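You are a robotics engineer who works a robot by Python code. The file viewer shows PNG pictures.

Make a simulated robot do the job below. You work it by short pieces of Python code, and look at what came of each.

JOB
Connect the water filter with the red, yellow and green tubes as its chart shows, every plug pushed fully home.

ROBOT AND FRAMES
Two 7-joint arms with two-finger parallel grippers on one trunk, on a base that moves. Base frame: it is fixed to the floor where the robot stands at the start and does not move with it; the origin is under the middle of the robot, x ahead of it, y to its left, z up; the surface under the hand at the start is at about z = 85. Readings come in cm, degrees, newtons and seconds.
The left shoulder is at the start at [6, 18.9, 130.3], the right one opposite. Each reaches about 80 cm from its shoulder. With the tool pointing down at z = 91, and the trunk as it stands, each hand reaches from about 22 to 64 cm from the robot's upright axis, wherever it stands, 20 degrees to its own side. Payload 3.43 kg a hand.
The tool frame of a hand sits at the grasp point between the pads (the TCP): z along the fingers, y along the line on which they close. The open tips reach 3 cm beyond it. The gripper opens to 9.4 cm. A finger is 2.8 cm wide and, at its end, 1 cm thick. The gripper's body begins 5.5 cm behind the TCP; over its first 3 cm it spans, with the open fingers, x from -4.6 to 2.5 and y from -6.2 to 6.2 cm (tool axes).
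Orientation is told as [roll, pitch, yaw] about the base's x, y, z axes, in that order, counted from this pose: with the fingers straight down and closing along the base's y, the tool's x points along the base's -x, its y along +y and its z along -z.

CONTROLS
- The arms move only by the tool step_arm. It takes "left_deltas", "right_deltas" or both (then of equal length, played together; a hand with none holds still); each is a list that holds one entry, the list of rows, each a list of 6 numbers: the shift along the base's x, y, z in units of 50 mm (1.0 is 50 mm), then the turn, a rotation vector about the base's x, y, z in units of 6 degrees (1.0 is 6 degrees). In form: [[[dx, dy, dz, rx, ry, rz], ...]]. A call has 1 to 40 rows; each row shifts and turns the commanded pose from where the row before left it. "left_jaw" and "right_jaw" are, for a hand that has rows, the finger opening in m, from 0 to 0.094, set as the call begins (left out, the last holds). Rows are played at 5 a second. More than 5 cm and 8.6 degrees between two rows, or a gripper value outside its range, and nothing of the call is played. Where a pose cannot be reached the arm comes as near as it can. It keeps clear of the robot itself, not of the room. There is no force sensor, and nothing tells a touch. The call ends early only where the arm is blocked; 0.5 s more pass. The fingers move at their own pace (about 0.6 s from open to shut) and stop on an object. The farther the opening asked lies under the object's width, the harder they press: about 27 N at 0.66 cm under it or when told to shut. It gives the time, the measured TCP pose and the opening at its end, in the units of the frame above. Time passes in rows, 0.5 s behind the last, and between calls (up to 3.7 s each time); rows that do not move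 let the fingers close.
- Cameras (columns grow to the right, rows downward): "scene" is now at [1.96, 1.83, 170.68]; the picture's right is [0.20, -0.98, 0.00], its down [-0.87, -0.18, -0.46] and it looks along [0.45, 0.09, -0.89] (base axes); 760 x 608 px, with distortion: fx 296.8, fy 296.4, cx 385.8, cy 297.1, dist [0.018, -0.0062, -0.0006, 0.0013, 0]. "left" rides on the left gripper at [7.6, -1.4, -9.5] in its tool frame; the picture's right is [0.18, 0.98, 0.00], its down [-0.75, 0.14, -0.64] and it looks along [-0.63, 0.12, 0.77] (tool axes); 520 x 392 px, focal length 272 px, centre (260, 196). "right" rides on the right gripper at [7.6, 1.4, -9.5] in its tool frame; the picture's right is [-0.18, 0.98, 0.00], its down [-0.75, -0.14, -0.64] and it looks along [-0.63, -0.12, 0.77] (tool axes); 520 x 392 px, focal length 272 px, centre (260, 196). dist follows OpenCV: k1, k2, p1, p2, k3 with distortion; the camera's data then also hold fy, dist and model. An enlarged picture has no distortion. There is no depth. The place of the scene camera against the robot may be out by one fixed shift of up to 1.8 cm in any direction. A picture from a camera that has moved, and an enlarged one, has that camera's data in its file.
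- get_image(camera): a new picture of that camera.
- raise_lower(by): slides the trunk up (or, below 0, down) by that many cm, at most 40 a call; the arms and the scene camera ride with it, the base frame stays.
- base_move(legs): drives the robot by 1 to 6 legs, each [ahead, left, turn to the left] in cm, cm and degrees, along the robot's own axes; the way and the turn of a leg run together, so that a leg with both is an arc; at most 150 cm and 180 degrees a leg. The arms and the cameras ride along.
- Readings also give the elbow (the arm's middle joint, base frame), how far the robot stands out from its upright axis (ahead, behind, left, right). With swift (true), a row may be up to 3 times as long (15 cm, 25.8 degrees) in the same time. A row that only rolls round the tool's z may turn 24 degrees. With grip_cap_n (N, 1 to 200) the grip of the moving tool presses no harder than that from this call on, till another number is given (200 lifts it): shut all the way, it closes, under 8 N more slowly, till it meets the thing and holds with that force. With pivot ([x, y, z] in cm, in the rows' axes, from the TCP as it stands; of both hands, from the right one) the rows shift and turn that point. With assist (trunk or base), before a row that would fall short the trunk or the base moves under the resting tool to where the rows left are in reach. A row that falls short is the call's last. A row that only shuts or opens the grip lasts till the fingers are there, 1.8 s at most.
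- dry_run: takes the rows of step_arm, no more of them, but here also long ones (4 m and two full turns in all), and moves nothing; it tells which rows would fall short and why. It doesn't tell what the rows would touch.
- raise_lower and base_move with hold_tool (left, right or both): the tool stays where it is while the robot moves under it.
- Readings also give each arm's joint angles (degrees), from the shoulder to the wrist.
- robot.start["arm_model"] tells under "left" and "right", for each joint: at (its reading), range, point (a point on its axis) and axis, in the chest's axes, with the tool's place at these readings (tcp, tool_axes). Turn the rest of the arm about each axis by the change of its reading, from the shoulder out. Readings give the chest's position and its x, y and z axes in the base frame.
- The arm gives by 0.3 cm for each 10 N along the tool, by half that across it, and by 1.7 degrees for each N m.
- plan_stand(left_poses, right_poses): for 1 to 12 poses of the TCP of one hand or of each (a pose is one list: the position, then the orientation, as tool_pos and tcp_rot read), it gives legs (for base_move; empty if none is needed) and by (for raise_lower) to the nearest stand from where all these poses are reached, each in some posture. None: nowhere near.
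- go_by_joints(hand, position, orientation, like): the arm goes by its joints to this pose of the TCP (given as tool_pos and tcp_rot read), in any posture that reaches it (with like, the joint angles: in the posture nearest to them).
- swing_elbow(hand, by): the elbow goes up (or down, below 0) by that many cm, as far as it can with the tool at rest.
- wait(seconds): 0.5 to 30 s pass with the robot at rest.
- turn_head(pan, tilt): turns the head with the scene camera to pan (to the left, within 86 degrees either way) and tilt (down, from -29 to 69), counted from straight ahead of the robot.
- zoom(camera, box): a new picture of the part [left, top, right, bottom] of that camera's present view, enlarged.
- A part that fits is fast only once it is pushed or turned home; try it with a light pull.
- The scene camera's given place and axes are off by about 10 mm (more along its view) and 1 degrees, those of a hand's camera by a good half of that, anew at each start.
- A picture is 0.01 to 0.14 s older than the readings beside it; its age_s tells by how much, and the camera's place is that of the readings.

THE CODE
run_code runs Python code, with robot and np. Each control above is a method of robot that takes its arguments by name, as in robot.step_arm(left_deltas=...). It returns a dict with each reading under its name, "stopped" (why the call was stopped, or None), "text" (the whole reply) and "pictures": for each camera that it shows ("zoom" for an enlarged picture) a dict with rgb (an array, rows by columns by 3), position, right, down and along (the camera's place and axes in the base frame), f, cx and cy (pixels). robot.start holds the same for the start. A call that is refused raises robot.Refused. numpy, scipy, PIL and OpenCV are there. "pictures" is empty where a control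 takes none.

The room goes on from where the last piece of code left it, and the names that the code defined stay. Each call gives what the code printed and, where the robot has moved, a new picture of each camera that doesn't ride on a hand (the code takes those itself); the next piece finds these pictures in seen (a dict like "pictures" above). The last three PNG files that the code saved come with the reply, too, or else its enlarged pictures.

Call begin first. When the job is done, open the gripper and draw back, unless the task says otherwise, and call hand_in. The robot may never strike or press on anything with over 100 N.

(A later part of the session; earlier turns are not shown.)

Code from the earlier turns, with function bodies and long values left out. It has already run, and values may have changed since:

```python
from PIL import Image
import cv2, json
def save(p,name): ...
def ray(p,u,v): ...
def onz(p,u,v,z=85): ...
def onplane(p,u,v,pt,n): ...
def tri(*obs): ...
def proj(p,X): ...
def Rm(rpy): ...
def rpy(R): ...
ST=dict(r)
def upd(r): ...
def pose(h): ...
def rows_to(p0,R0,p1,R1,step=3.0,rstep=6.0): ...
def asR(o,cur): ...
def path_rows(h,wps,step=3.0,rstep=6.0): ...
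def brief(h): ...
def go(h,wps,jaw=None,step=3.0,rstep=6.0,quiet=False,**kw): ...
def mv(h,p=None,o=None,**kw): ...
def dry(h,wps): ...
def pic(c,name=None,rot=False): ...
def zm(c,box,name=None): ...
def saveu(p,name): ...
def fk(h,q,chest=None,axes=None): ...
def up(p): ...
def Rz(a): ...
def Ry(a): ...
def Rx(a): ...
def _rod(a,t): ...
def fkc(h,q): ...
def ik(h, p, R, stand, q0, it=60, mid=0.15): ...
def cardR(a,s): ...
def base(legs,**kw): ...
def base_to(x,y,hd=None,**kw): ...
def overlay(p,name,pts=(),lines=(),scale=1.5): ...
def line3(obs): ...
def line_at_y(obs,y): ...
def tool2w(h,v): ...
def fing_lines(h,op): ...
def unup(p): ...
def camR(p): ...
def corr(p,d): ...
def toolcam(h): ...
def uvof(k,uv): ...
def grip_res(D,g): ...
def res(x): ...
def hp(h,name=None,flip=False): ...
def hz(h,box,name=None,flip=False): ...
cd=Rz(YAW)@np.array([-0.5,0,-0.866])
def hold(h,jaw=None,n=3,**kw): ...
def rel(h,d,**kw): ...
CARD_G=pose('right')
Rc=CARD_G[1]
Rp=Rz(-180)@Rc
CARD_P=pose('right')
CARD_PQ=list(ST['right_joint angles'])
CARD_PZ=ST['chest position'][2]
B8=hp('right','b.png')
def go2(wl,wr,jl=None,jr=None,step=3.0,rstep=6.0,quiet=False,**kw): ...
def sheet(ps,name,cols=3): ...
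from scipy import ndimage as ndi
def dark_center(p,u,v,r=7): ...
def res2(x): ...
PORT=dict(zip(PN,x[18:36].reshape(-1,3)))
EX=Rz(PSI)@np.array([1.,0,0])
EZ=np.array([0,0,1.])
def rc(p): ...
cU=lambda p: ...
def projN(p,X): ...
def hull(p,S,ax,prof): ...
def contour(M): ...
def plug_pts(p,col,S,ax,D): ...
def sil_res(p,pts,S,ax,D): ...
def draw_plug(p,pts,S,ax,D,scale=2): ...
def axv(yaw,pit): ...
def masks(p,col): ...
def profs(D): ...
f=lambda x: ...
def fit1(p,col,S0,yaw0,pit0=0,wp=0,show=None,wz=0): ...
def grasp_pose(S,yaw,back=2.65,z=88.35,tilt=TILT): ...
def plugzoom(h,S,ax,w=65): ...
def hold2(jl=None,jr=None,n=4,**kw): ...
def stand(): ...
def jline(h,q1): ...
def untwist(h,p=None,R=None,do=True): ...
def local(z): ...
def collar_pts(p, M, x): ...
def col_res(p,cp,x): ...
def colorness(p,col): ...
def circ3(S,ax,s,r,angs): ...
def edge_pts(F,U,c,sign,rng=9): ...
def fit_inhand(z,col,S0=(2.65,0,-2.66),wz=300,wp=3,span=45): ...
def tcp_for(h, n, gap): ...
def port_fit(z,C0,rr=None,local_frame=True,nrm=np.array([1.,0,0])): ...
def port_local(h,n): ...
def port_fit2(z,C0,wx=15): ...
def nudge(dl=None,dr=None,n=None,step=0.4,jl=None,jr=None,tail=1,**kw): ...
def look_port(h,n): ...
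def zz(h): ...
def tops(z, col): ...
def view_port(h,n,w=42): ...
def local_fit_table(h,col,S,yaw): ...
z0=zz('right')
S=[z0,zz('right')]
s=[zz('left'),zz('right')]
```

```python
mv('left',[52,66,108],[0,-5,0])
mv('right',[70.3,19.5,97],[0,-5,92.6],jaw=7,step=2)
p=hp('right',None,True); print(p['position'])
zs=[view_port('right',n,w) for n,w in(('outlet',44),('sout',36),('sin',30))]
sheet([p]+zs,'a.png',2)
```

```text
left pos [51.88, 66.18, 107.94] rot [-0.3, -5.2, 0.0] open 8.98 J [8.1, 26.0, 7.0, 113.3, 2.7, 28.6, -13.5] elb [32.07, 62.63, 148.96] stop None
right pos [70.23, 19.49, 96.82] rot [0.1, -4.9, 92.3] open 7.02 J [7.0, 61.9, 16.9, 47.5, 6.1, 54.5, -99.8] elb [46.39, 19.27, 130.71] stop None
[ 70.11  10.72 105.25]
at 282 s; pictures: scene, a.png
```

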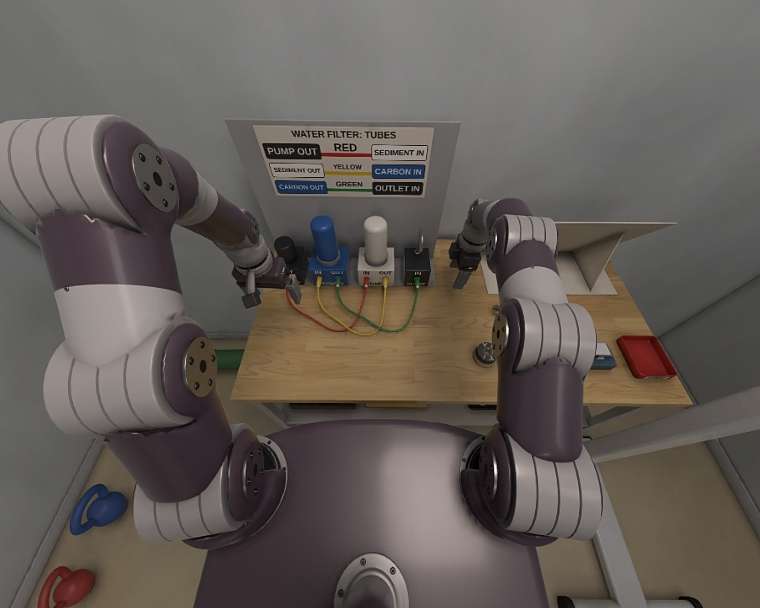

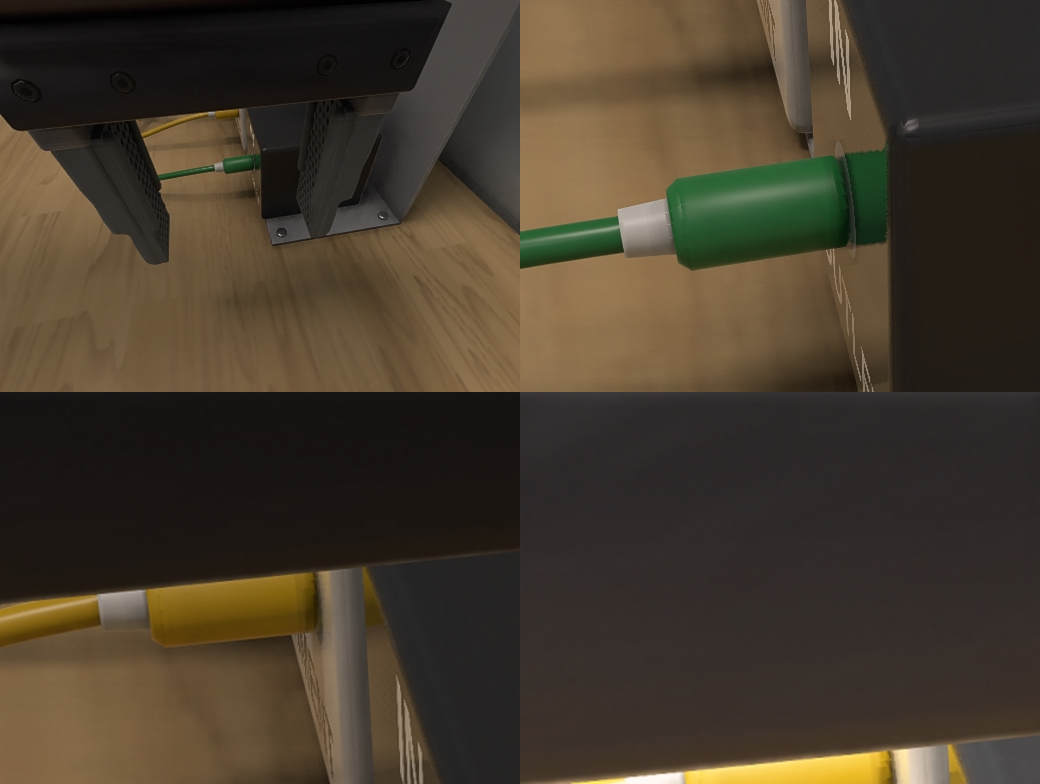

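```python
mv('right',[71.8,21,98],[0,-14,92.6],jaw=9,step=1.5)
p=hp('right',None,True); print(p['position'],(p['position']-PORT['outlet'])@EX)
def big(h,n,w=44,k=3):
    p=hp(h,None,True); c=proj(p,PORT[n]-0.6*EX); c=np.clip(c,[w,w*.754],[520-w,392-w*.754]); z=hz(h,[c[0]-w,c[1]-w*.754,c[0]+w,c[1]+w*.754],None,True)
    d=np.linalg.norm(PORT[n]-z['position']); s=z['f']/d; u=proj(z,PORT[n]-0.7*EX); hw=1.9*s
    M=np.array([[260/hw,0,260-u[0]*260/hw],[0,260/hw,196-u[1]*260/hw]]); im=cv2.warpAffine(z['rgb'],M,(520,392),flags=cv2.INTER_CUBIC)
    return dict(rgb=(255*(im/255.)**0.7).astype(np.uint8))
sheet([p]+[big('right',n) for n in('outlet','sout','sin','cout','cin')],'a.png',3)
```

```text
right pos [70.99, 20.17, 97.56] rot [-0.1, -9.4, 92.8] open 9.01 J [7.9, 70.6, -0.8, 56.6, 11.4, 55.1, -104.1] elb [46.67, 18.88, 131.11] stop None
[ 70.88  10.79 105.23] -2.391930448743003
at 283 s; pictures: scene, a.png
```

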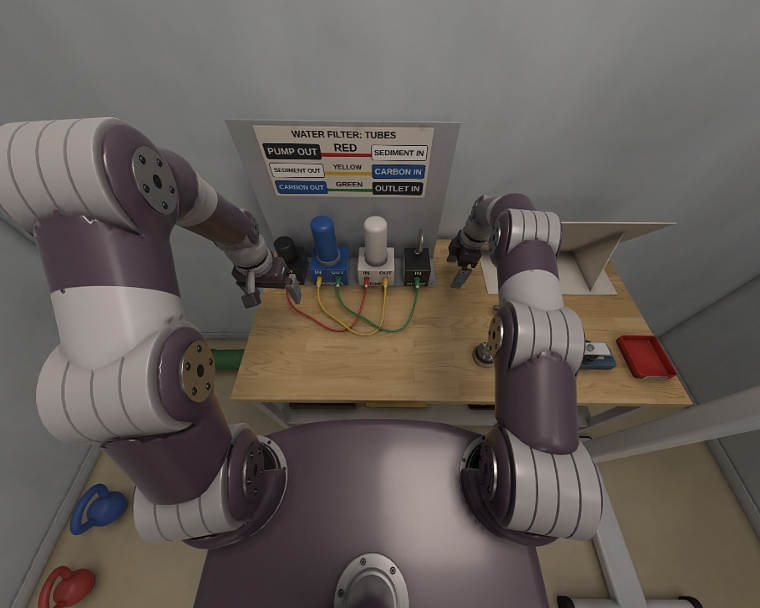

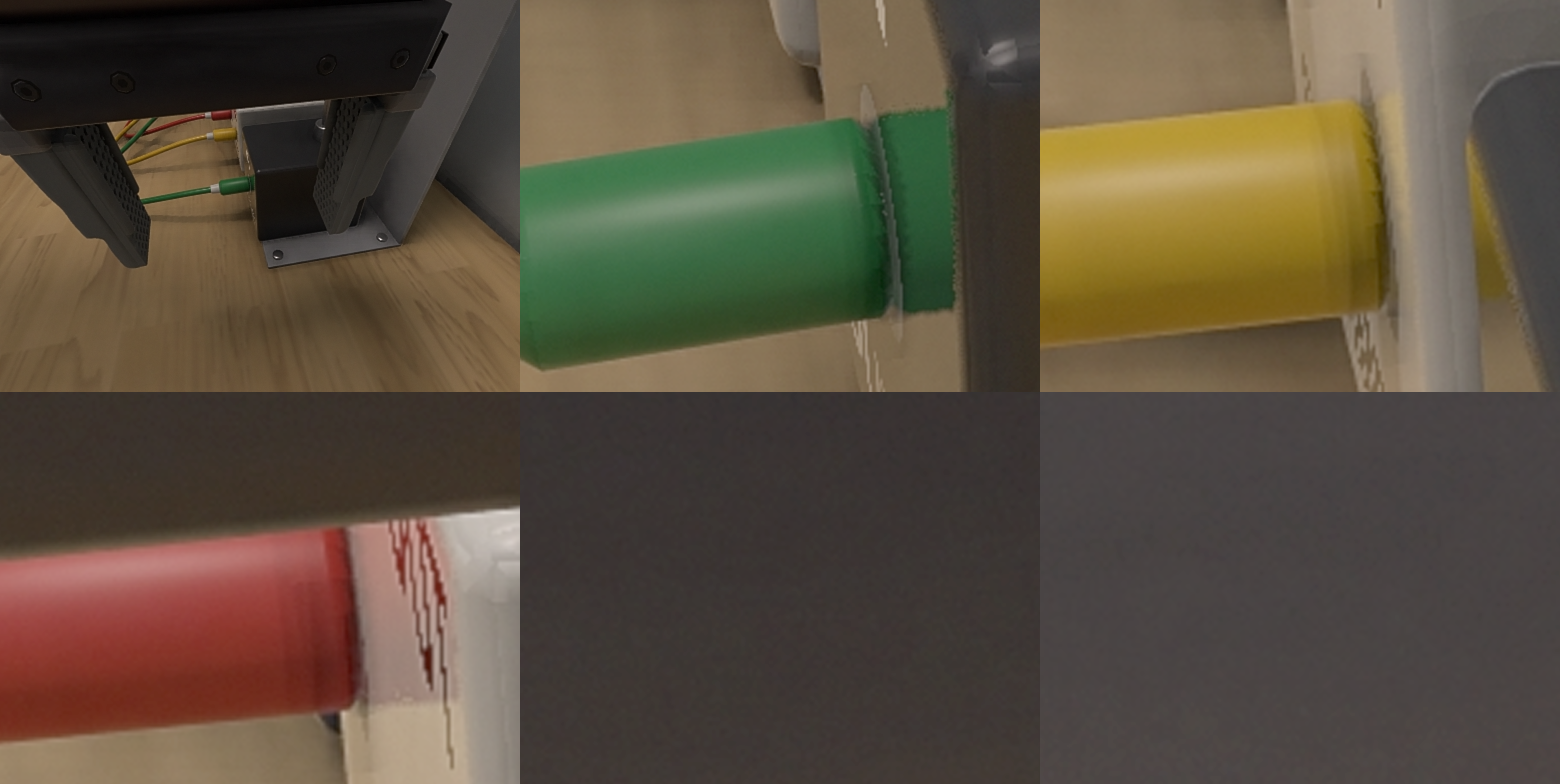

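```python
mv('right',[58,24,100],[0,-5,92.6],step=2)
mv('right',[56,25,97],[0,-30,92.6],jaw=9.4,step=2)
T1=hp('right',None,True); T1z=hz('right',[130,120,370,300],None,True)
mv('left',[52,72,110],[0,-5,0])
T2=zm('scene',[270,250,450,370])
Image.fromarray(np.hstack([T1['rgb'],T1z['rgb']])).save('a.png'); save(T2,'b.png')
```

```text
right pos [57.87, 24.03, 100.01] rot [-0.2, -5.1, 92.5] open 9.01 J [1.9, 40.1, 14.0, 96.2, 10.1, 29.8, -100.1] elb [41.09, 21.8, 142.25] stop None
right pos [55.96, 25.02, 97.06] rot [-0.1, -29.8, 92.9] open 9.4 J [12.4, 43.2, 21.3, 92.0, 47.9, 41.0, -143.7] elb [42.35, 16.91, 138.45] stop None
left pos [51.92, 71.76, 110.2] rot [0.3, -5.2, -0.1] open 8.98 J [16.2, 23.8, 8.7, 107.2, 2.7, 35.4, -21.5] elb [31.07, 64.94, 148.96] stop None
at 288 s; pictures: scene, a.png, b.png
```

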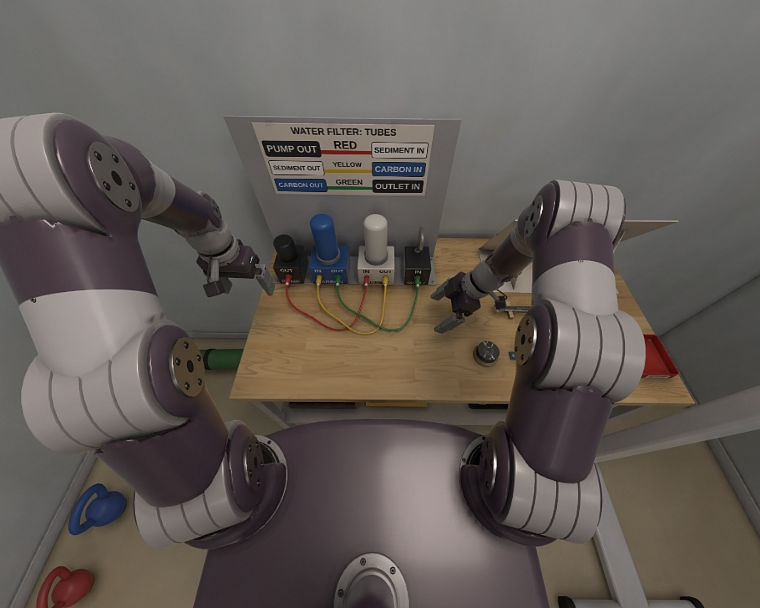

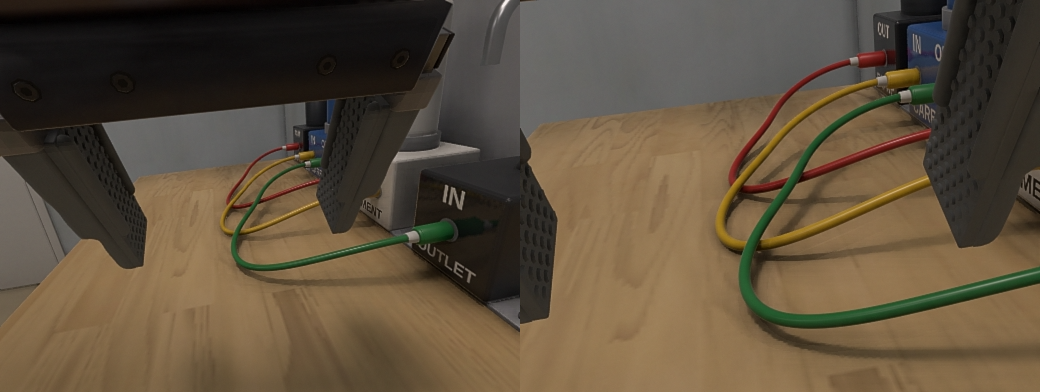

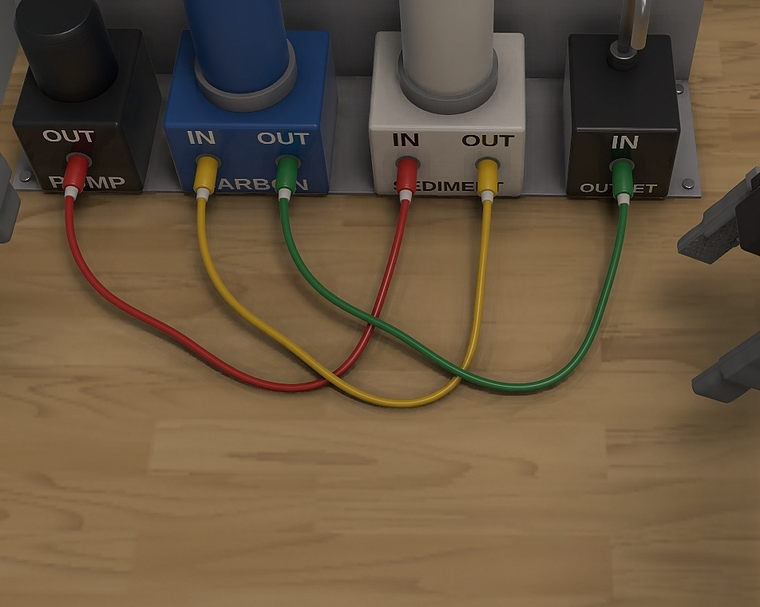

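```python
def trace(p,col):
    M,_=masks(p,col); return np.argwhere(ndi.binary_opening(M))[:,::-1]+0.5
def tri_curve(pa,uv,pb,col,zr=(85.2,100)):
    B=trace(pb,col); out=[]
    for u,v in uv:
        zs=np.arange(zr[0],zr[1],0.05); X=np.array([onz(pa,u,v,z) for z in zs]); U=projN(pb,X)
        d=np.array([np.min(np.hypot(*(B-q).T)) for q in U]); ok=np.where(d<max(0.8,d.min()+0.01))[0]; ok=ok[ok<ok[0]+20]; out.append(X[int(ok.mean())])
    return np.array(out)
# scene camera offset from the ports
offs=[PORT[n]-onplane(T2,*uv,PORT[n],EZ) for n,uv in(('pump',(78,161)),('cin',(208,162)),('sin',(408,163)),('outlet',(621,166)))]; print(np.array(offs))
T2c=dict(T2); T2c['position']=T2['position']+np.mean(offs,0)
print(tri_curve(T2c,[(100,290),(150,320),(200,352),(250,380),(290,388),(330,380),(365,340)],T1z,'red',(85.2,90)))
print(tri_curve(T2c,[(300,352),(350,390),(410,405),(460,378)],T1z,'yellow',(85.2,90)))
print(tri_curve(T2c,[(330,298),(400,337),(470,377),(520,388),(580,360)],T1z,'green',(85.2,90)))
for st in[(17,20,14,138),(17,30,8,138),(17,36,0,138),(15,30,8,134)]:
    s=''
    for P in([60.4,38.2,110.3],[48,38.2,110.5],[47,24,120]):
        q,e,m=ik('right',P,Rc,st,[-20,60,5,70,-135,-60,-80]); s+=f' R{q.round()} {e:.1f}'
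    print(st,s)
    for tl in(20,30):
      for q0 in([20,50,20,80,-50,45,-90],[20,50,20,80,130,-45,90]):
        s=''
        for P in([53.5,61,88],[61,61,104]):
            q,e,m=ik('left',P,Rm([0,-tl,-100]),st,q0); s+=f' L{q.round()} {e:.1f}'
        print('    ',tl,s)
```

```text
[[-0.61 -3.29  0.  ]
 [-0.62 -2.92  0.  ]
 [-0.66 -2.55  0.  ]
 [-0.57 -2.29  0.  ]]
[[60.3  68.54 87.5 ]
 [58.4  64.61 86.75]
 [56.48 60.76 85.8 ]
 [54.69 56.91 85.25]
 [54.23 53.96 85.2 ]
 [54.46 51.   86.25]
 [57.66 48.83 86.6 ]]
[[56.47 53.39 86.5 ]
 [54.19 49.62 85.4 ]
 [53.33 45.26 85.2 ]
 [55.09 41.8  86.3 ]]
[[60.37 51.6  87.75]
 [57.84 46.3  86.95]
 [55.38 41.11 86.  ]
 [55.07 37.52 85.3 ]
 [56.45 33.37 87.3 ]]
(17, 20, 14, 138)  R[ -18.   68.    4.   71. -135.  -59.  -85.] 0.0 R[ -27.   52.   14.   96. -115.  -44. -102.] 0.0 R[  -9.   27.   18.  119. -129.  -47. -108.] 0.0
     20  L[  24.   95.   10.   47.   19.   45. -153.] 0.0 L[  19.   80.   -3.   62.   18.   55. -144.] 0.9
     20  L[ 23. 102.  -5.  51. 164. -49.  29.] 14.9 L[ 18.  80.  -2.  54. 164. -63.  38.] 15.4
     30  L[  26.  112.   -9.   39.   21.   55. -154.] 4.3 L[  22.   89.   -9.   51.   22.   55. -146.] 8.8
     30  L[ 26. 114.  -9.  28. 164. -72.  30.] 17.4 L[ 21.  88.  -3.  37. 164. -81.  38.] 18.4
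(17, 30, 8, 138)  R[ -13.   64.    5.   79. -138.  -59.  -94.] 0.0 R[ -21.   47.   19.  102. -120.  -44. -112.] 0.0 R[   2.   27.   17.  121. -142.  -50. -113.] 0.0
     20  L[  20.   71.   59.   26.   25.   40. -150.] 0.0 L[  16.   59.   21.   70.   25.   43. -144.] 0.0
     20  L[ 20.  96.  -7.  75. 164. -32.  24.] 18.3 L[ 16.  71.  -3.  78. 164. -47.  39.] 17.0
     30  L[  24.   81.   43.   32.   30.   49. -156.] 0.0 L[  19.   71.    7.   72.   30.   53. -150.] 0.0
     30  L[ 24.  99.  -4.  61. 164. -50.  24.] 20.1 L[ 19.  75.  -1.  66. 164. -62.  36.] 20.2
(17, 36, 0, 138)  R[ -15.   65.    5.   75. -143.  -63.  -96.] 0.0 R[ -20.   50.   15.  104. -128.  -45. -113.] 0.0 R[   3.   32.   13.  117. -150.  -54. -114.] 0.0
     20  L[  22.   62.   77.   22.   30.   35. -150.] 0.0 L[  19.   41.   53.   59.   28.   41. -142.] 0.0
     20  L[ 23.  95.  -8.  86. 164. -25.  15.] 22.4 L[ 18.  68.  -4.  91. 164. -38.  37.] 18.6
     30  L[  27.   70.   67.   22.   34.   46. -156.] 0.0 L[  22.   50.   42.   61.   34.   49. -150.] 0.0
     30  L[ 27.  96.  -5.  74. 164. -41.  18.] 22.6 L[ 22.  70.  -1.  80. 164. -53.  33.] 21.6
(15, 30, 8, 134)  R[ -13.   61.    5.   75. -141.  -65.  -90.] 0.0 R[ -19.   46.   11.  105. -127.  -48. -105.] 0.0 R[   2.   25.   12.  119. -146.  -58. -107.] 0.0
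     20  L[  19.   63.   58.   32.   25.   41. -148.] 0.0 L[  15.   62.    8.   77.   23.   47. -141.] 0.0
     20  L[ 19.  89.  -6.  77. 164. -35.  28.] 18.0 L[ 15.  67.  -2.  75. 164. -53.  43.] 16.8
     30  L[  22.   74.   40.   40.   30.   50. -155.] 0.0 L[  18.   70.   -0.   75.   29.   55. -146.] 1.5
     30  L[ 22.  92.  -4.  64. 164. -52.  27.] 20.2 L[ 18.  71.  -1.  64. 164. -67.  40.] 20.2
at 288 s; pictures: none, as the robot has not moved
```

```python
go2([([45,66,110],[0,-5,-30])],[([47,20,106],[0,-20,70])])
upd(robot.raise_lower(by=10))
base_to(16,33,5)
brief('left');brief('right');print(ST['chest position'])
RL=Rm([0,-25,-108])
dry('left',[([55,63,108],Rm([0,-15,-80])),([56.6,62,96],RL),([56.6,61,88.3],RL),([58,61,96],RL),([62,61,104],RL)])
```

```text
left pos [44.97, 66.15, 109.92] rot [-0.1, -4.4, -29.9] open 8.98 J [11.8, 11.7, 13.5, 122.7, 6.7, 29.0, -50.5] elb [26.49, 62.38, 151.24] stop None
right pos [46.89, 20.06, 105.91] rot [0.2, -20.0, 69.7] open 9.4 J [18.9, 14.0, 22.8, 121.3, 46.3, 28.2, -127.9] elb [31.9, 17.24, 148.97] stop None
base [15.83, 33.14, 5.4] stop None
left pos [50.81, 60.51, 119.87] rot [-0.1, -4.5, -27.7] open 8.98 J [11.8, 12.0, 12.8, 123.0, 6.7, 29.2, -50.6] elb [32.48, 56.16, 161.47] stop None
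right pos [54.54, 14.39, 115.99] rot [0.2, -20.0, 71.8] open 9.4 J [18.9, 14.2, 22.3, 121.5, 46.2, 28.2, -127.8] elb [39.28, 10.82, 159.28] stop None
[16.09, 32.85, 132.96]
every row is in reach
at 294 s; pictures: scene
```

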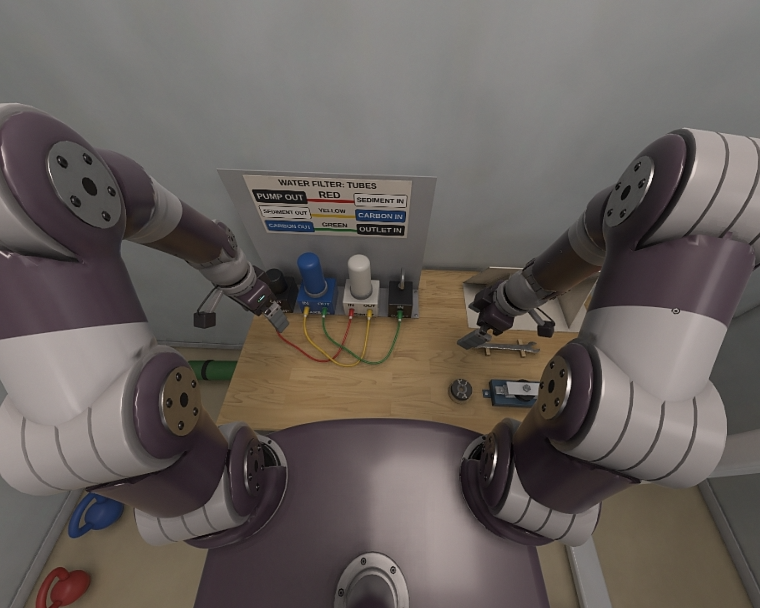

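```python
go('left',[([55,63,108],Rm([0,-15,-80])),([56.6,62,95],RL)],jaw=3.5,step=2)
mv('right',[57,24,100],[0,-32,88],step=2)
La=hp('left',None,True); Ra=hp('right',None,True)
mv('left',[56.6,61.5,91.5],RL,step=1)
Lb=hp('left',None,True)
sheet([La,Lb,Ra],'a.png',3)
```

```text
left pos [56.62, 62.22, 95.04] rot [-0.2, -25.1, -108.0] open 3.52 J [19.5, 62.6, 24.1, 72.4, 27.4, 42.0, -156.8] elb [47.45, 64.92, 137.84] stop None
right pos [56.92, 23.93, 99.88] rot [-0.1, -32.1, 87.9] open 9.4 J [8.1, 36.8, 47.8, 87.7, 77.5, 33.1, -166.0] elb [49.26, 13.3, 143.64] stop None
left pos [56.53, 61.21, 91.4] rot [-0.2, -24.9, -107.9] open 3.52 J [18.5, 68.5, 24.4, 68.0, 29.0, 40.2, -157.6] elb [47.93, 64.47, 134.54] stop None
at 301 s; pictures: scene, a.png
```

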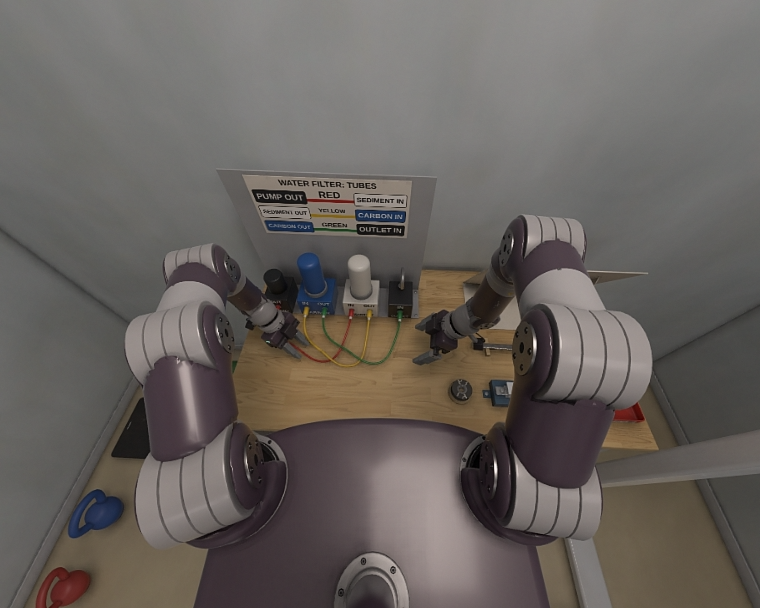

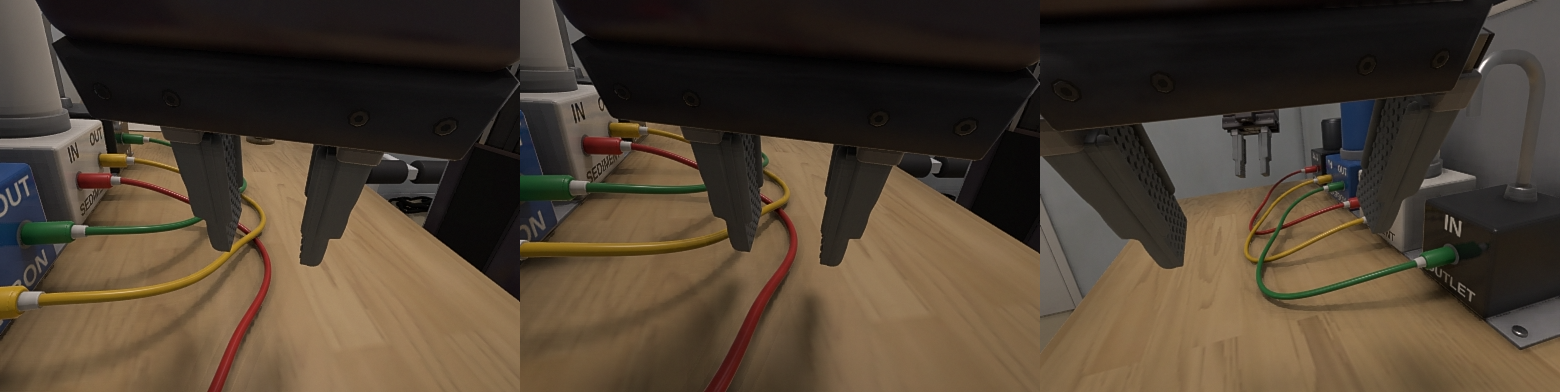

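```python
print(np.array([onz(Lb,u,v,85.4) for u,v in((273,243),(266,268),(247,295),(225,335))]))
print(tri_curve(Lb,[(273,243),(266,268),(247,295),(225,335)],Ra,'red',(85.0,88)))
```

```text
[[54.73 56.24 85.4 ]
 [55.71 58.91 85.4 ]
 [57.17 61.09 85.4 ]
 [58.48 63.49 85.4 ]]
[[54.73 56.24 85.4 ]
 [55.73 58.97 85.45]
 [57.33 62.   86.35]
 [58.55 64.59 86.85]]
at 301 s; pictures: none, as the robot has not moved
```

```python
RL=Rm([0,-25,-110]); PL0=np.array([56.15,59.9,88.4])
mv('left',PL0+[0,0,2],RL,jaw=2.5,step=1); mv('left',PL0,RL,step=0.6)
hold('left',jaw=0,n=7,grip_cap_n=6)
L1=hp('left',None,True)
go('left',[(PL0+[-0.3,0,4],RL),(PL0+[0.6,0,8],RL)],step=0.8)
L2=hp('left',None,True); R2=hp('right',None,True)
go('left',[(PL0+[2.6,0,11.3],RL),(PL0+[4.5,0,13],RL)],step=0.8)
L3=hp('left',None,True); R3=hp('right',None,True); S3=zm('scene',[260,260,430,388]); S3['rgb']=cv2.resize(S3['rgb'],(520,392))
sheet([L1,L2,R2,S3,L3,R3],'a.png',3)
```

```text
left pos [56.12, 59.93, 90.47] rot [0.2, -25.4, -109.9] open 2.54 J [17.1, 69.5, 25.2, 67.5, 30.4, 39.3, -159.6] elb [48.14, 63.86, 133.7] stop None
left pos [56.29, 59.97, 88.29] rot [-0.1, -25.2, -110.2] open 2.54 J [16.7, 73.9, 24.3, 63.9, 29.6, 39.3, -158.9] elb [48.25, 63.58, 131.68] stop None
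left pos [56.27, 59.93, 88.33] rot [0.4, -25.0, -110.5] open 0.58 J [16.8, 73.4, 24.7, 64.2, 30.3, 38.7, -159.8] elb [48.34, 63.48, 131.76] stop None
left pos [56.71, 59.87, 96.33] rot [-0.1, -24.9, -109.8] open 0.58 J [16.5, 58.8, 26.1, 74.6, 28.6, 41.4, -156.6] elb [47.52, 63.23, 138.74] stop None
left pos [60.63, 59.75, 101.44] rot [-0.1, -25.1, -109.9] open 0.58 J [14.7, 56.3, 21.1, 72.2, 25.1, 49.8, -149.5] elb [47.98, 62.22, 141.91] stop None
at 311 s; pictures: scene, a.png
```

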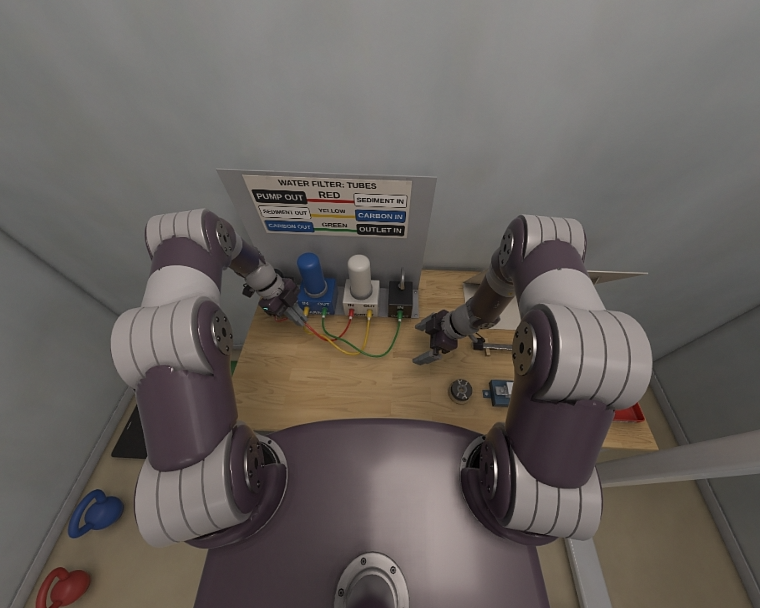

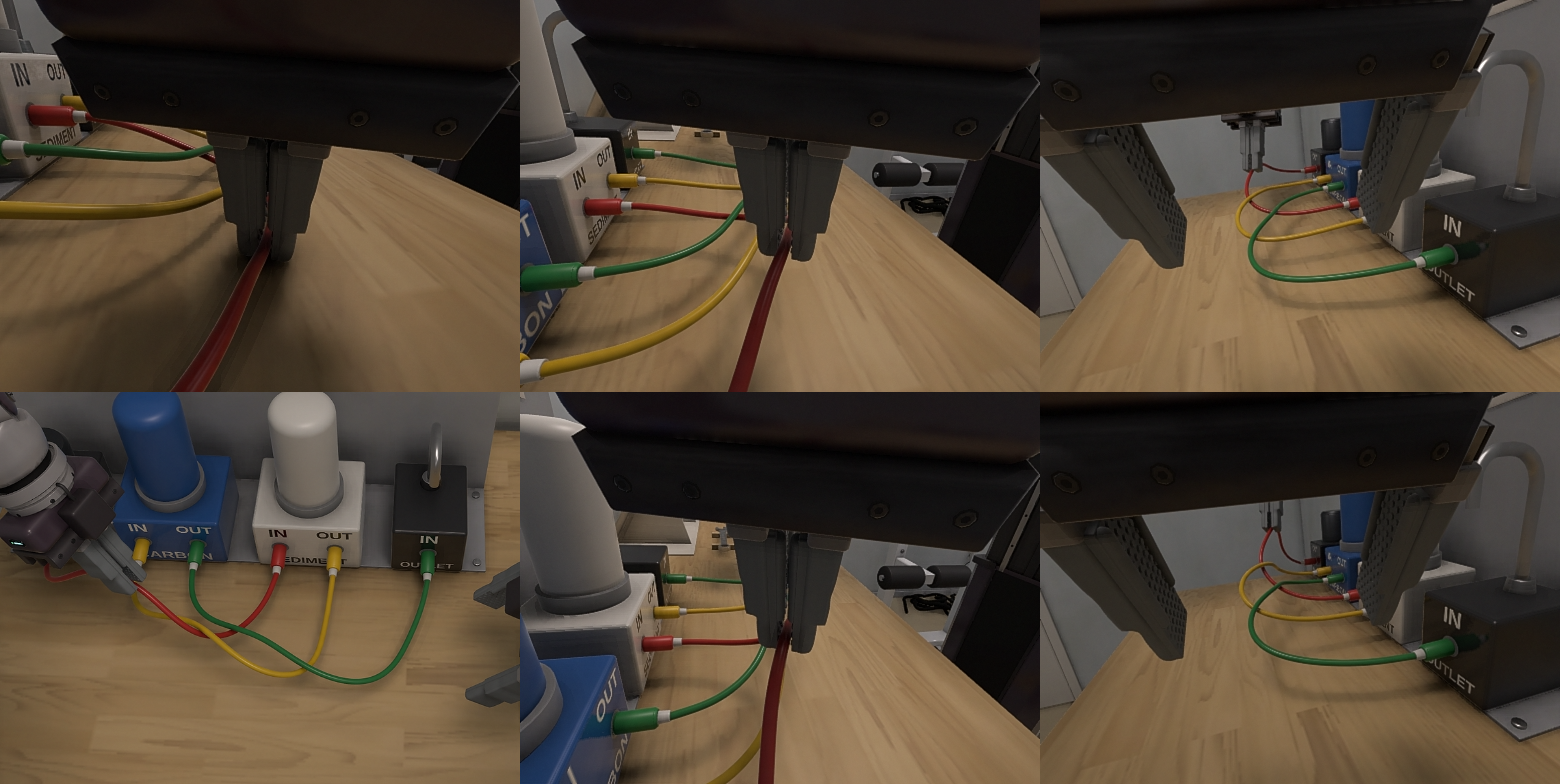

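```python
R3z=hz('right',[170,110,350,280],None,True)
S4=zm('scene',[270,280,430,390]); save(S4,'b.png')
upd(robot.wait(seconds=5))
go('left',[(PL0+[2.6,0,11.3],RL),(PL0+[0.6,0,8],RL),(PL0+[-0.3,0,4],RL)],step=1)
hold('left',jaw=2.5,n=4)
mv('left',PL0+[0,1,12],RL)
R5=hp('right',None,True)
sheet([R3z,Ra,R5],'a.png',3)
```

```text
left pos [55.93, 60.08, 92.56] rot [0.0, -25.1, -109.8] open 0.58 J [17.1, 64.3, 27.6, 70.2, 29.7, 39.2, -158.9] elb [47.66, 63.63, 135.66] stop None
left pos [55.9, 59.98, 92.47] rot [-0.1, -25.0, -110.2] open 2.45 J [17.1, 64.6, 27.4, 69.9, 29.3, 39.5, -158.9] elb [48.01, 63.85, 135.92] stop None
left pos [56.17, 61.08, 100.39] rot [-0.1, -25.1, -109.7] open 2.45 J [18.3, 51.2, 27.2, 78.6, 26.4, 43.8, -155.9] elb [46.37, 63.65, 142.79] stop None
at 321 s; pictures: scene, b.png, a.png
```

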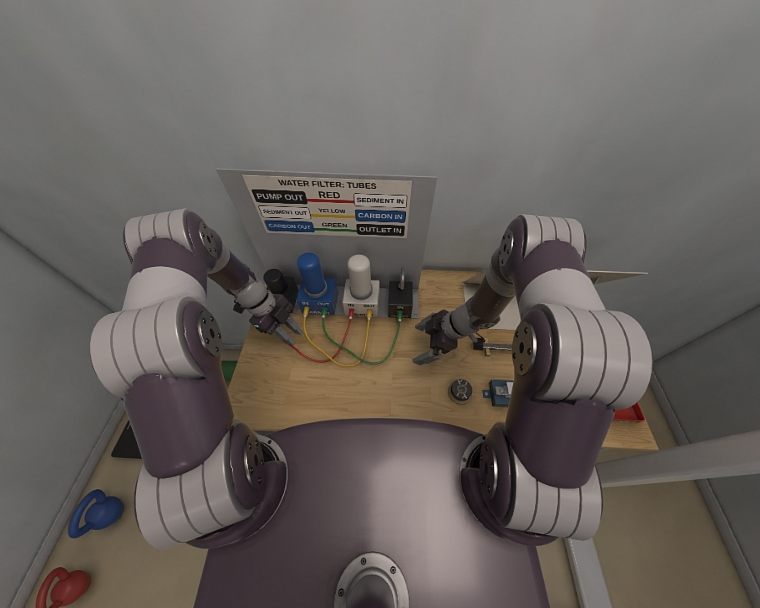

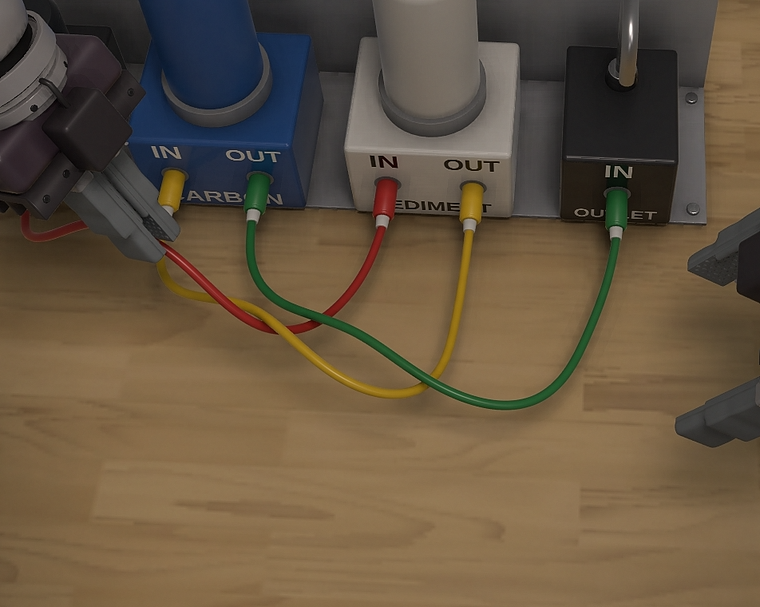

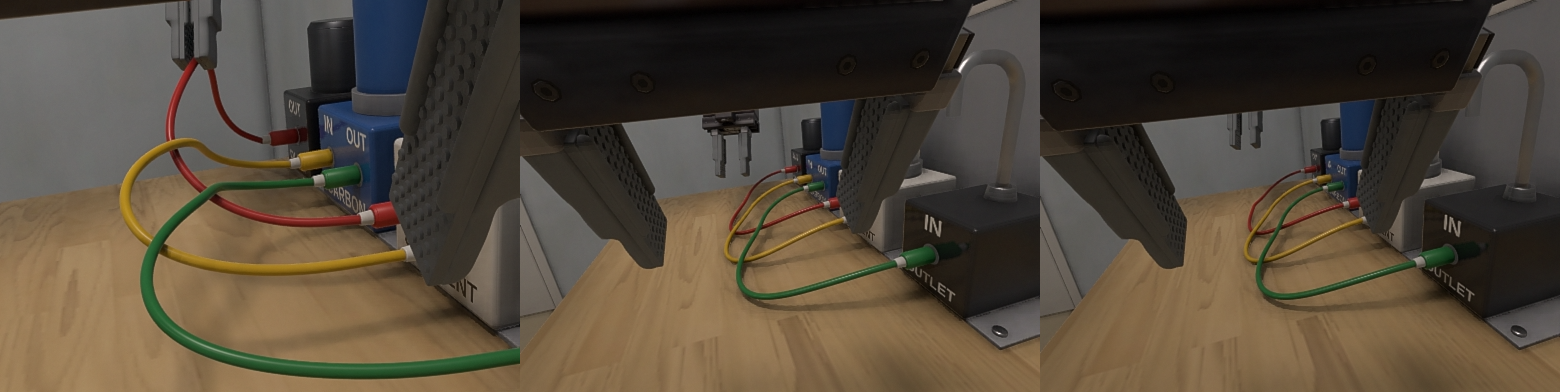

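```python
go2([([50,66,112],[0,-10,-60]),([36,76,116],[0,0,0]),([26,83,116],[0,0,30])],[([55,18,112],[0,-15,60]),([58,12,120],[-15,5,70]),([62,10,122],Rp)])
base_to(13,13.8,-0.2)
upd(robot.raise_lower(by=round(CARD_PZ-ST['chest position'][2],1)))
upd(robot.turn_head(pan=-15,tilt=55))
brief('left');brief('right'); print(CARD_PZ,CARD_PQ)
```

```text
left pos [25.86, 82.94, 115.96] rot [0.0, 0.4, 30.0] open 2.45 J [73.8, 15.2, 23.6, 116.3, -0.8, 25.1, -48.4] elb [22.99, 68.71, 159.63] stop None
right pos [61.99, 10.11, 122.07] rot [-32.2, 23.3, 78.4] open 9.4 J [-3.0, 8.4, 26.7, 119.0, -91.3, 29.7, 7.4] elb [37.43, 16.93, 161.03] stop None
base [13.22, 13.78, -0.4] stop None
left pos [27.98, 62.45, 119.63] rot [0.0, 0.4, 24.4] open 2.45 J [73.7, 15.1, 23.2, 116.6, -0.7, 25.3, -48.4] elb [23.68, 48.42, 163.1] stop None
right pos [56.75, -13.62, 125.68] rot [-32.3, 23.2, 72.9] open 9.4 J [-2.9, 8.5, 26.0, 119.2, -90.6, 29.7, 6.6] elb [33.04, -4.93, 164.5] stop None
137.76 [-0.8, 45.0, 57.4, 30.7, -59.7, 31.1, -35.1]
at 332 s; pictures: scene
```

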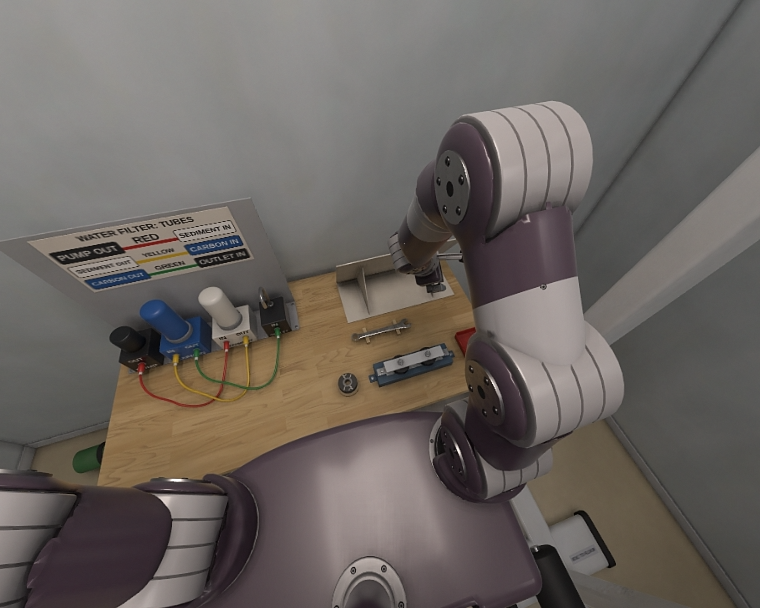

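```python
ucard=Rz(-180)@-cd
go('right',[([66,-13,123],Rp),(CARD_P[0]+6*ucard,Rp)],jaw=6,step=2,grip_cap_n=200)
C1=hp('right')
mv('right',CARD_P[0],Rp,step=1)
C2=hp('right')
sheet([C1,C2,B8],'a.png',3)
```

```text
right pos [73.75, -13.36, 115.5] rot [-32.5, 23.2, 78.2] open 6.01 J [-1.3, 46.8, 17.4, 82.5, -83.9, 26.5, -7.9] elb [46.42, -4.63, 152.34] stop None
right pos [76.63, -13.02, 110.28] rot [-32.6, 23.1, 78.1] open 6.01 J [-1.6, 59.5, 14.8, 71.3, -81.6, 26.8, -10.1] elb [48.89, -4.7, 146.44] stop None
at 336 s; pictures: scene, a.png
```

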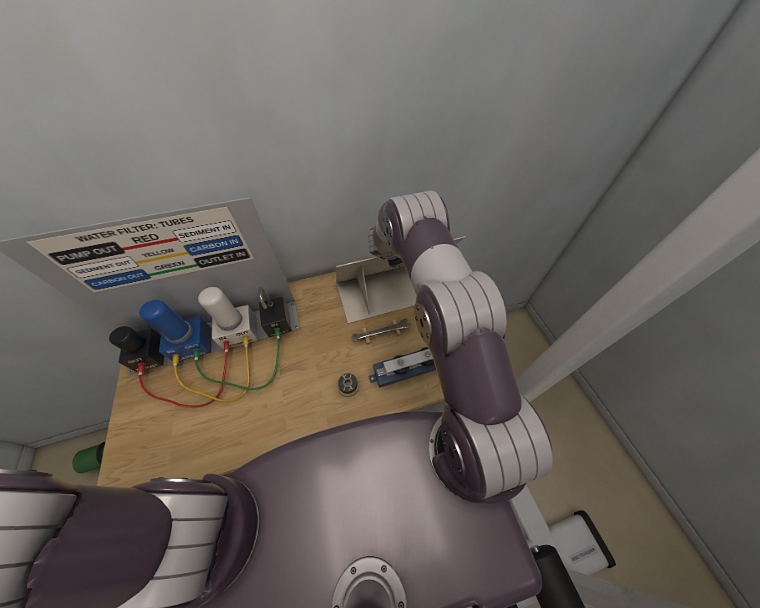

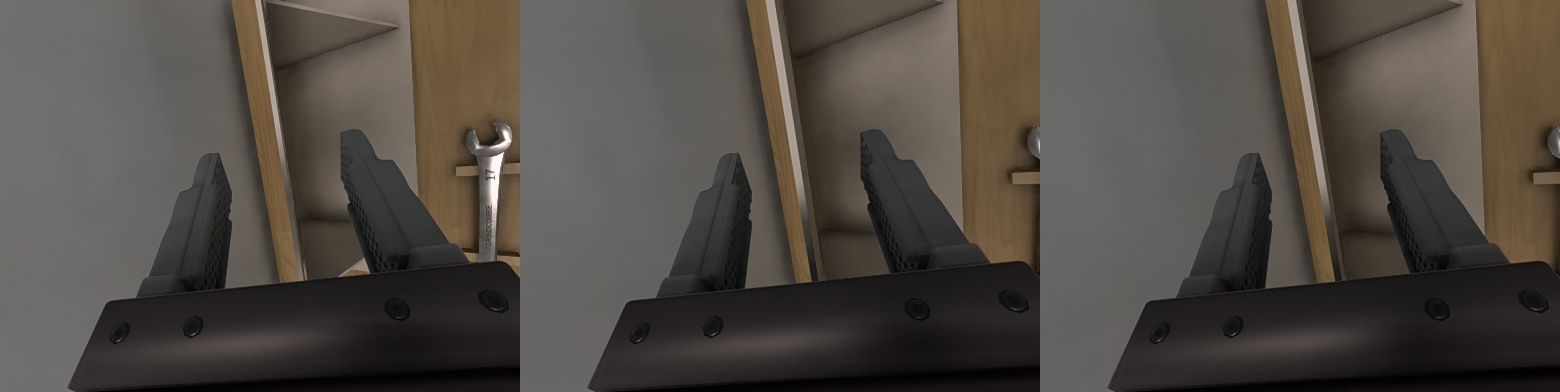

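```python
def dryl(h,wps):
    rows=path_rows(h,wps,12,16); r=robot.dry_run(**{h+'_deltas':[rows]}); print(len(rows),r['text']); return r
def back_path(P,z=123.5):
    return [([76.5,-13,z],Rp),([P[0],P[1],z],Rp)]+[([P[0],P[1],z],Rz(y)@Rc) for y in(-130,-90,-45)]+[([58.2,10,z],Rz(-15)@Rc)]
for P in[(62,-12),(66,-12),(69,-12),(72,-10)]:
    print(P); dryl('right',back_path(P))
    q=np.array(ST['right_joint angles']); s=''
    for y in range(-180,-29,15):
        q,e,m=ik('right',[P[0],P[1],123.5],Rz(y)@Rc,stand(),q,it=12,mid=0.0); s+=f' {y}:{q[4]:.0f}/{q[5]:.0f}/{q[6]:.0f}'
    print(s)
```

```text
(62, -12)
16 every row is in reach
 -180:-93/28/4 -165:-116/19/11 -150:-147/8/24 -135:-129/-12/-11 -120:-119/-25/-35 -105:-123/-38/-46 -90:-129/-50/-54 -75:-134/-62/-61 -60:-140/-72/-68 -45:-145/-82/-76 -30:-151/-92/-83
(66, -12)
15 every row is in reach
 -180:-85/28/-5 -165:-106/18/1 -150:-134/6/11 -135:-142/-14/4 -120:-133/-28/-18 -105:-132/-42/-33 -90:-134/-55/-44 -75:-137/-67/-53 -60:-141/-78/-61 -45:-145/-89/-69 -30:-149/-100/-77
(69, -12)
16 every row is in reach
 -180:-78/28/-13 -165:-97/17/-9 -150:-121/6/-1 -135:-133/-11/-5 -120:-130/-26/-21 -105:-130/-40/-34 -90:-133/-53/-44 -75:-136/-65/-52 -60:-140/-78/-60 -45:-145/-90/-67 -30:-149/-103/-74
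(72, -10)
16 every row is in reach
 -180:-70/30/-20 -165:-85/19/-20 -150:-104/7/-16 -135:-118/-6/-17 -120:-122/-21/-27 -105:-125/-34/-38 -90:-129/-47/-46 -75:-134/-61/-53 -60:-139/-74/-59 -45:-144/-88/-65 -30:-147/-106/-68
at 336 s; pictures: scene
```

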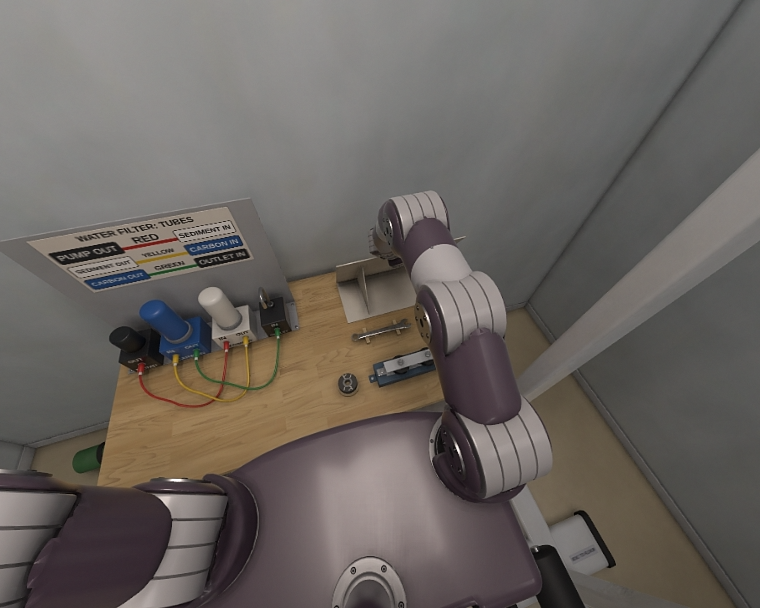

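```python
hold('right',jaw=2,n=2); hold('right',jaw=0,n=5)
D1=hp('right')
go('right',[([76.5,-13,113],Rp)],step=0.7)
D2=hp('right')
W=back_path((65,-12))
go('right',W[:4],step=1.6,rstep=3.5)
D3=hp('right')
sheet([D1,D2,D3],'a.png',3)
```

```text
right pos [76.59, -13.0, 110.34] rot [-32.6, 22.9, 78.1] open 2.0 J [-1.6, 59.4, 14.8, 71.4, -81.4, 26.6, -10.2] elb [48.75, -4.65, 146.78] stop None
right pos [76.61, -12.96, 110.34] rot [-32.7, 23.0, 78.2] open 0.71 J [-1.7, 59.4, 14.9, 71.3, -81.7, 26.6, -10.0] elb [48.75, -4.65, 146.78] stop None
right pos [76.58, -12.95, 112.9] rot [-32.3, 22.9, 78.2] open 0.71 J [-1.6, 56.2, 13.0, 74.4, -77.1, 27.0, -15.1] elb [48.17, -4.77, 148.67] stop None
right pos [64.99, -12.21, 123.43] rot [-33.1, 23.3, 167.7] open 0.71 J [23.8, 1.0, 80.3, 45.1, -129.2, -51.0, -51.1] elb [34.02, -12.05, 152.67] stop None
at 349 s; pictures: scene, a.png
```

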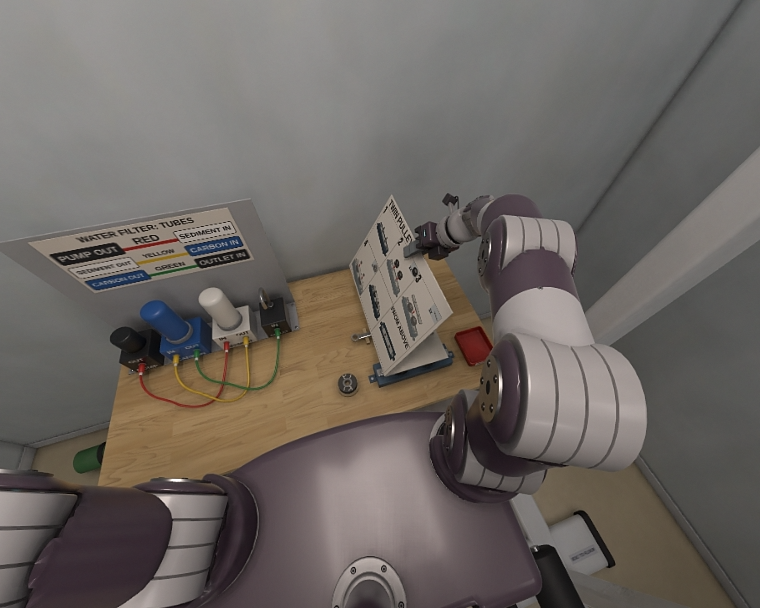

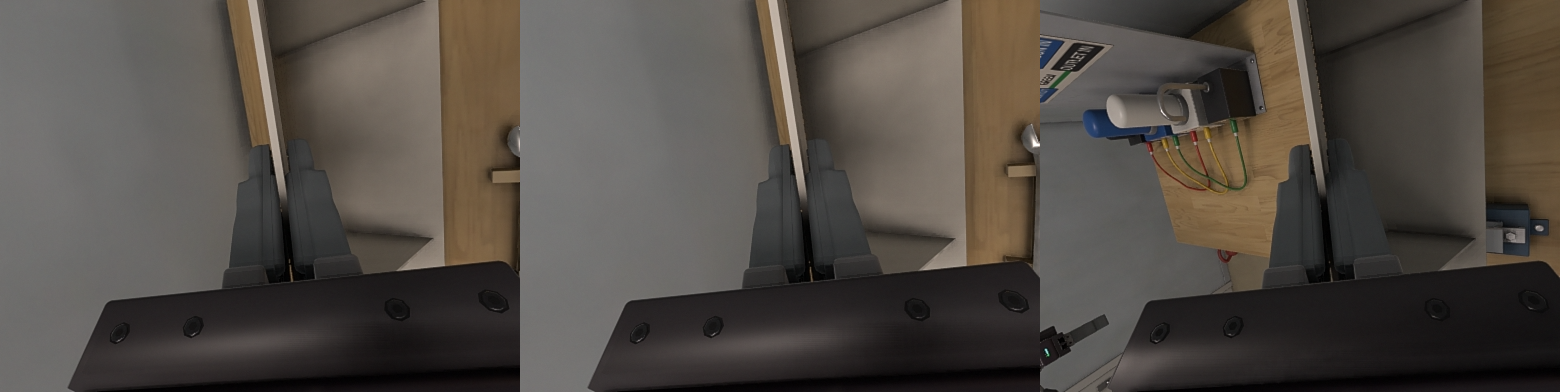

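```python
W=[([58,-8,123.5],Rz(-45)@Rc),([48,3,123],Rz(-5.4)@Rc)]
dryl('right',W)
go('right',W,step=1.6,rstep=3.5)
D4=hp('right','a.png')
```

```text
6 every row is in reach
right pos [48.17, 3.18, 123.33] rot [-32.5, 22.8, -107.2] open 0.71 J [1.8, -5.5, 81.4, 54.2, -152.3, -80.2, -93.9] elb [33.85, -5.87, 154.22] stop None
at 355 s; pictures: scene, a.png
```

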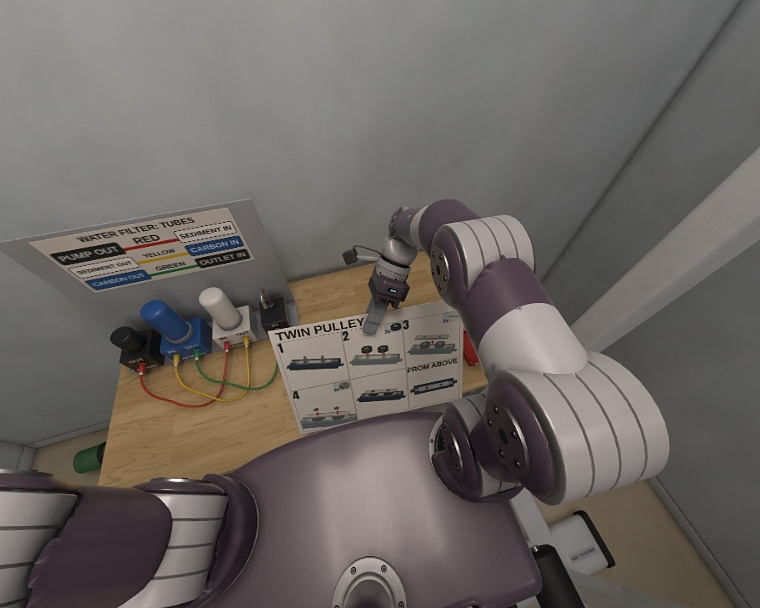

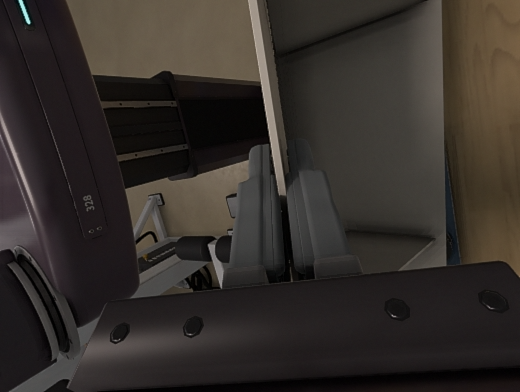

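```python
base_to(15.8,33.1,5.4)
upd(robot.turn_head(pan=8,tilt=55))
upd(robot.swing_elbow(hand='right',by=5)); brief('right'); brief('left'); print(ST['chest position'],CARD_G[0])
FIN=CARD_G[0]+np.array([-3.6,-1.4,0])
W=[([47,26,118],Rc),([47,FIN[1],117],Rc),([47,FIN[1],111],Rc),(FIN+[0,0,0.6],Rc)]
dryl('right',W)
```

```text
base [15.17, 32.7, 5.6] stop None
right pos [51.54, 26.06, 123.3] rot [-32.3, 22.3, -100.7] open 0.71 J [1.5, 9.0, 57.3, 75.9, -151.3, -69.4, -99.6] elb [41.95, 15.95, 158.72] stop None
left pos [25.21, 83.13, 119.46] rot [0.1, 0.4, 30.4] open 2.45 J [73.7, 10.1, 38.2, 107.2, -0.8, 24.6, -48.4] elb [22.56, 68.97, 163.46] stop None
[15.6, 33.07, 139.66] [ 64.12  39.74 110.26]
6 every row is in reach
at 360 s; pictures: scene
```

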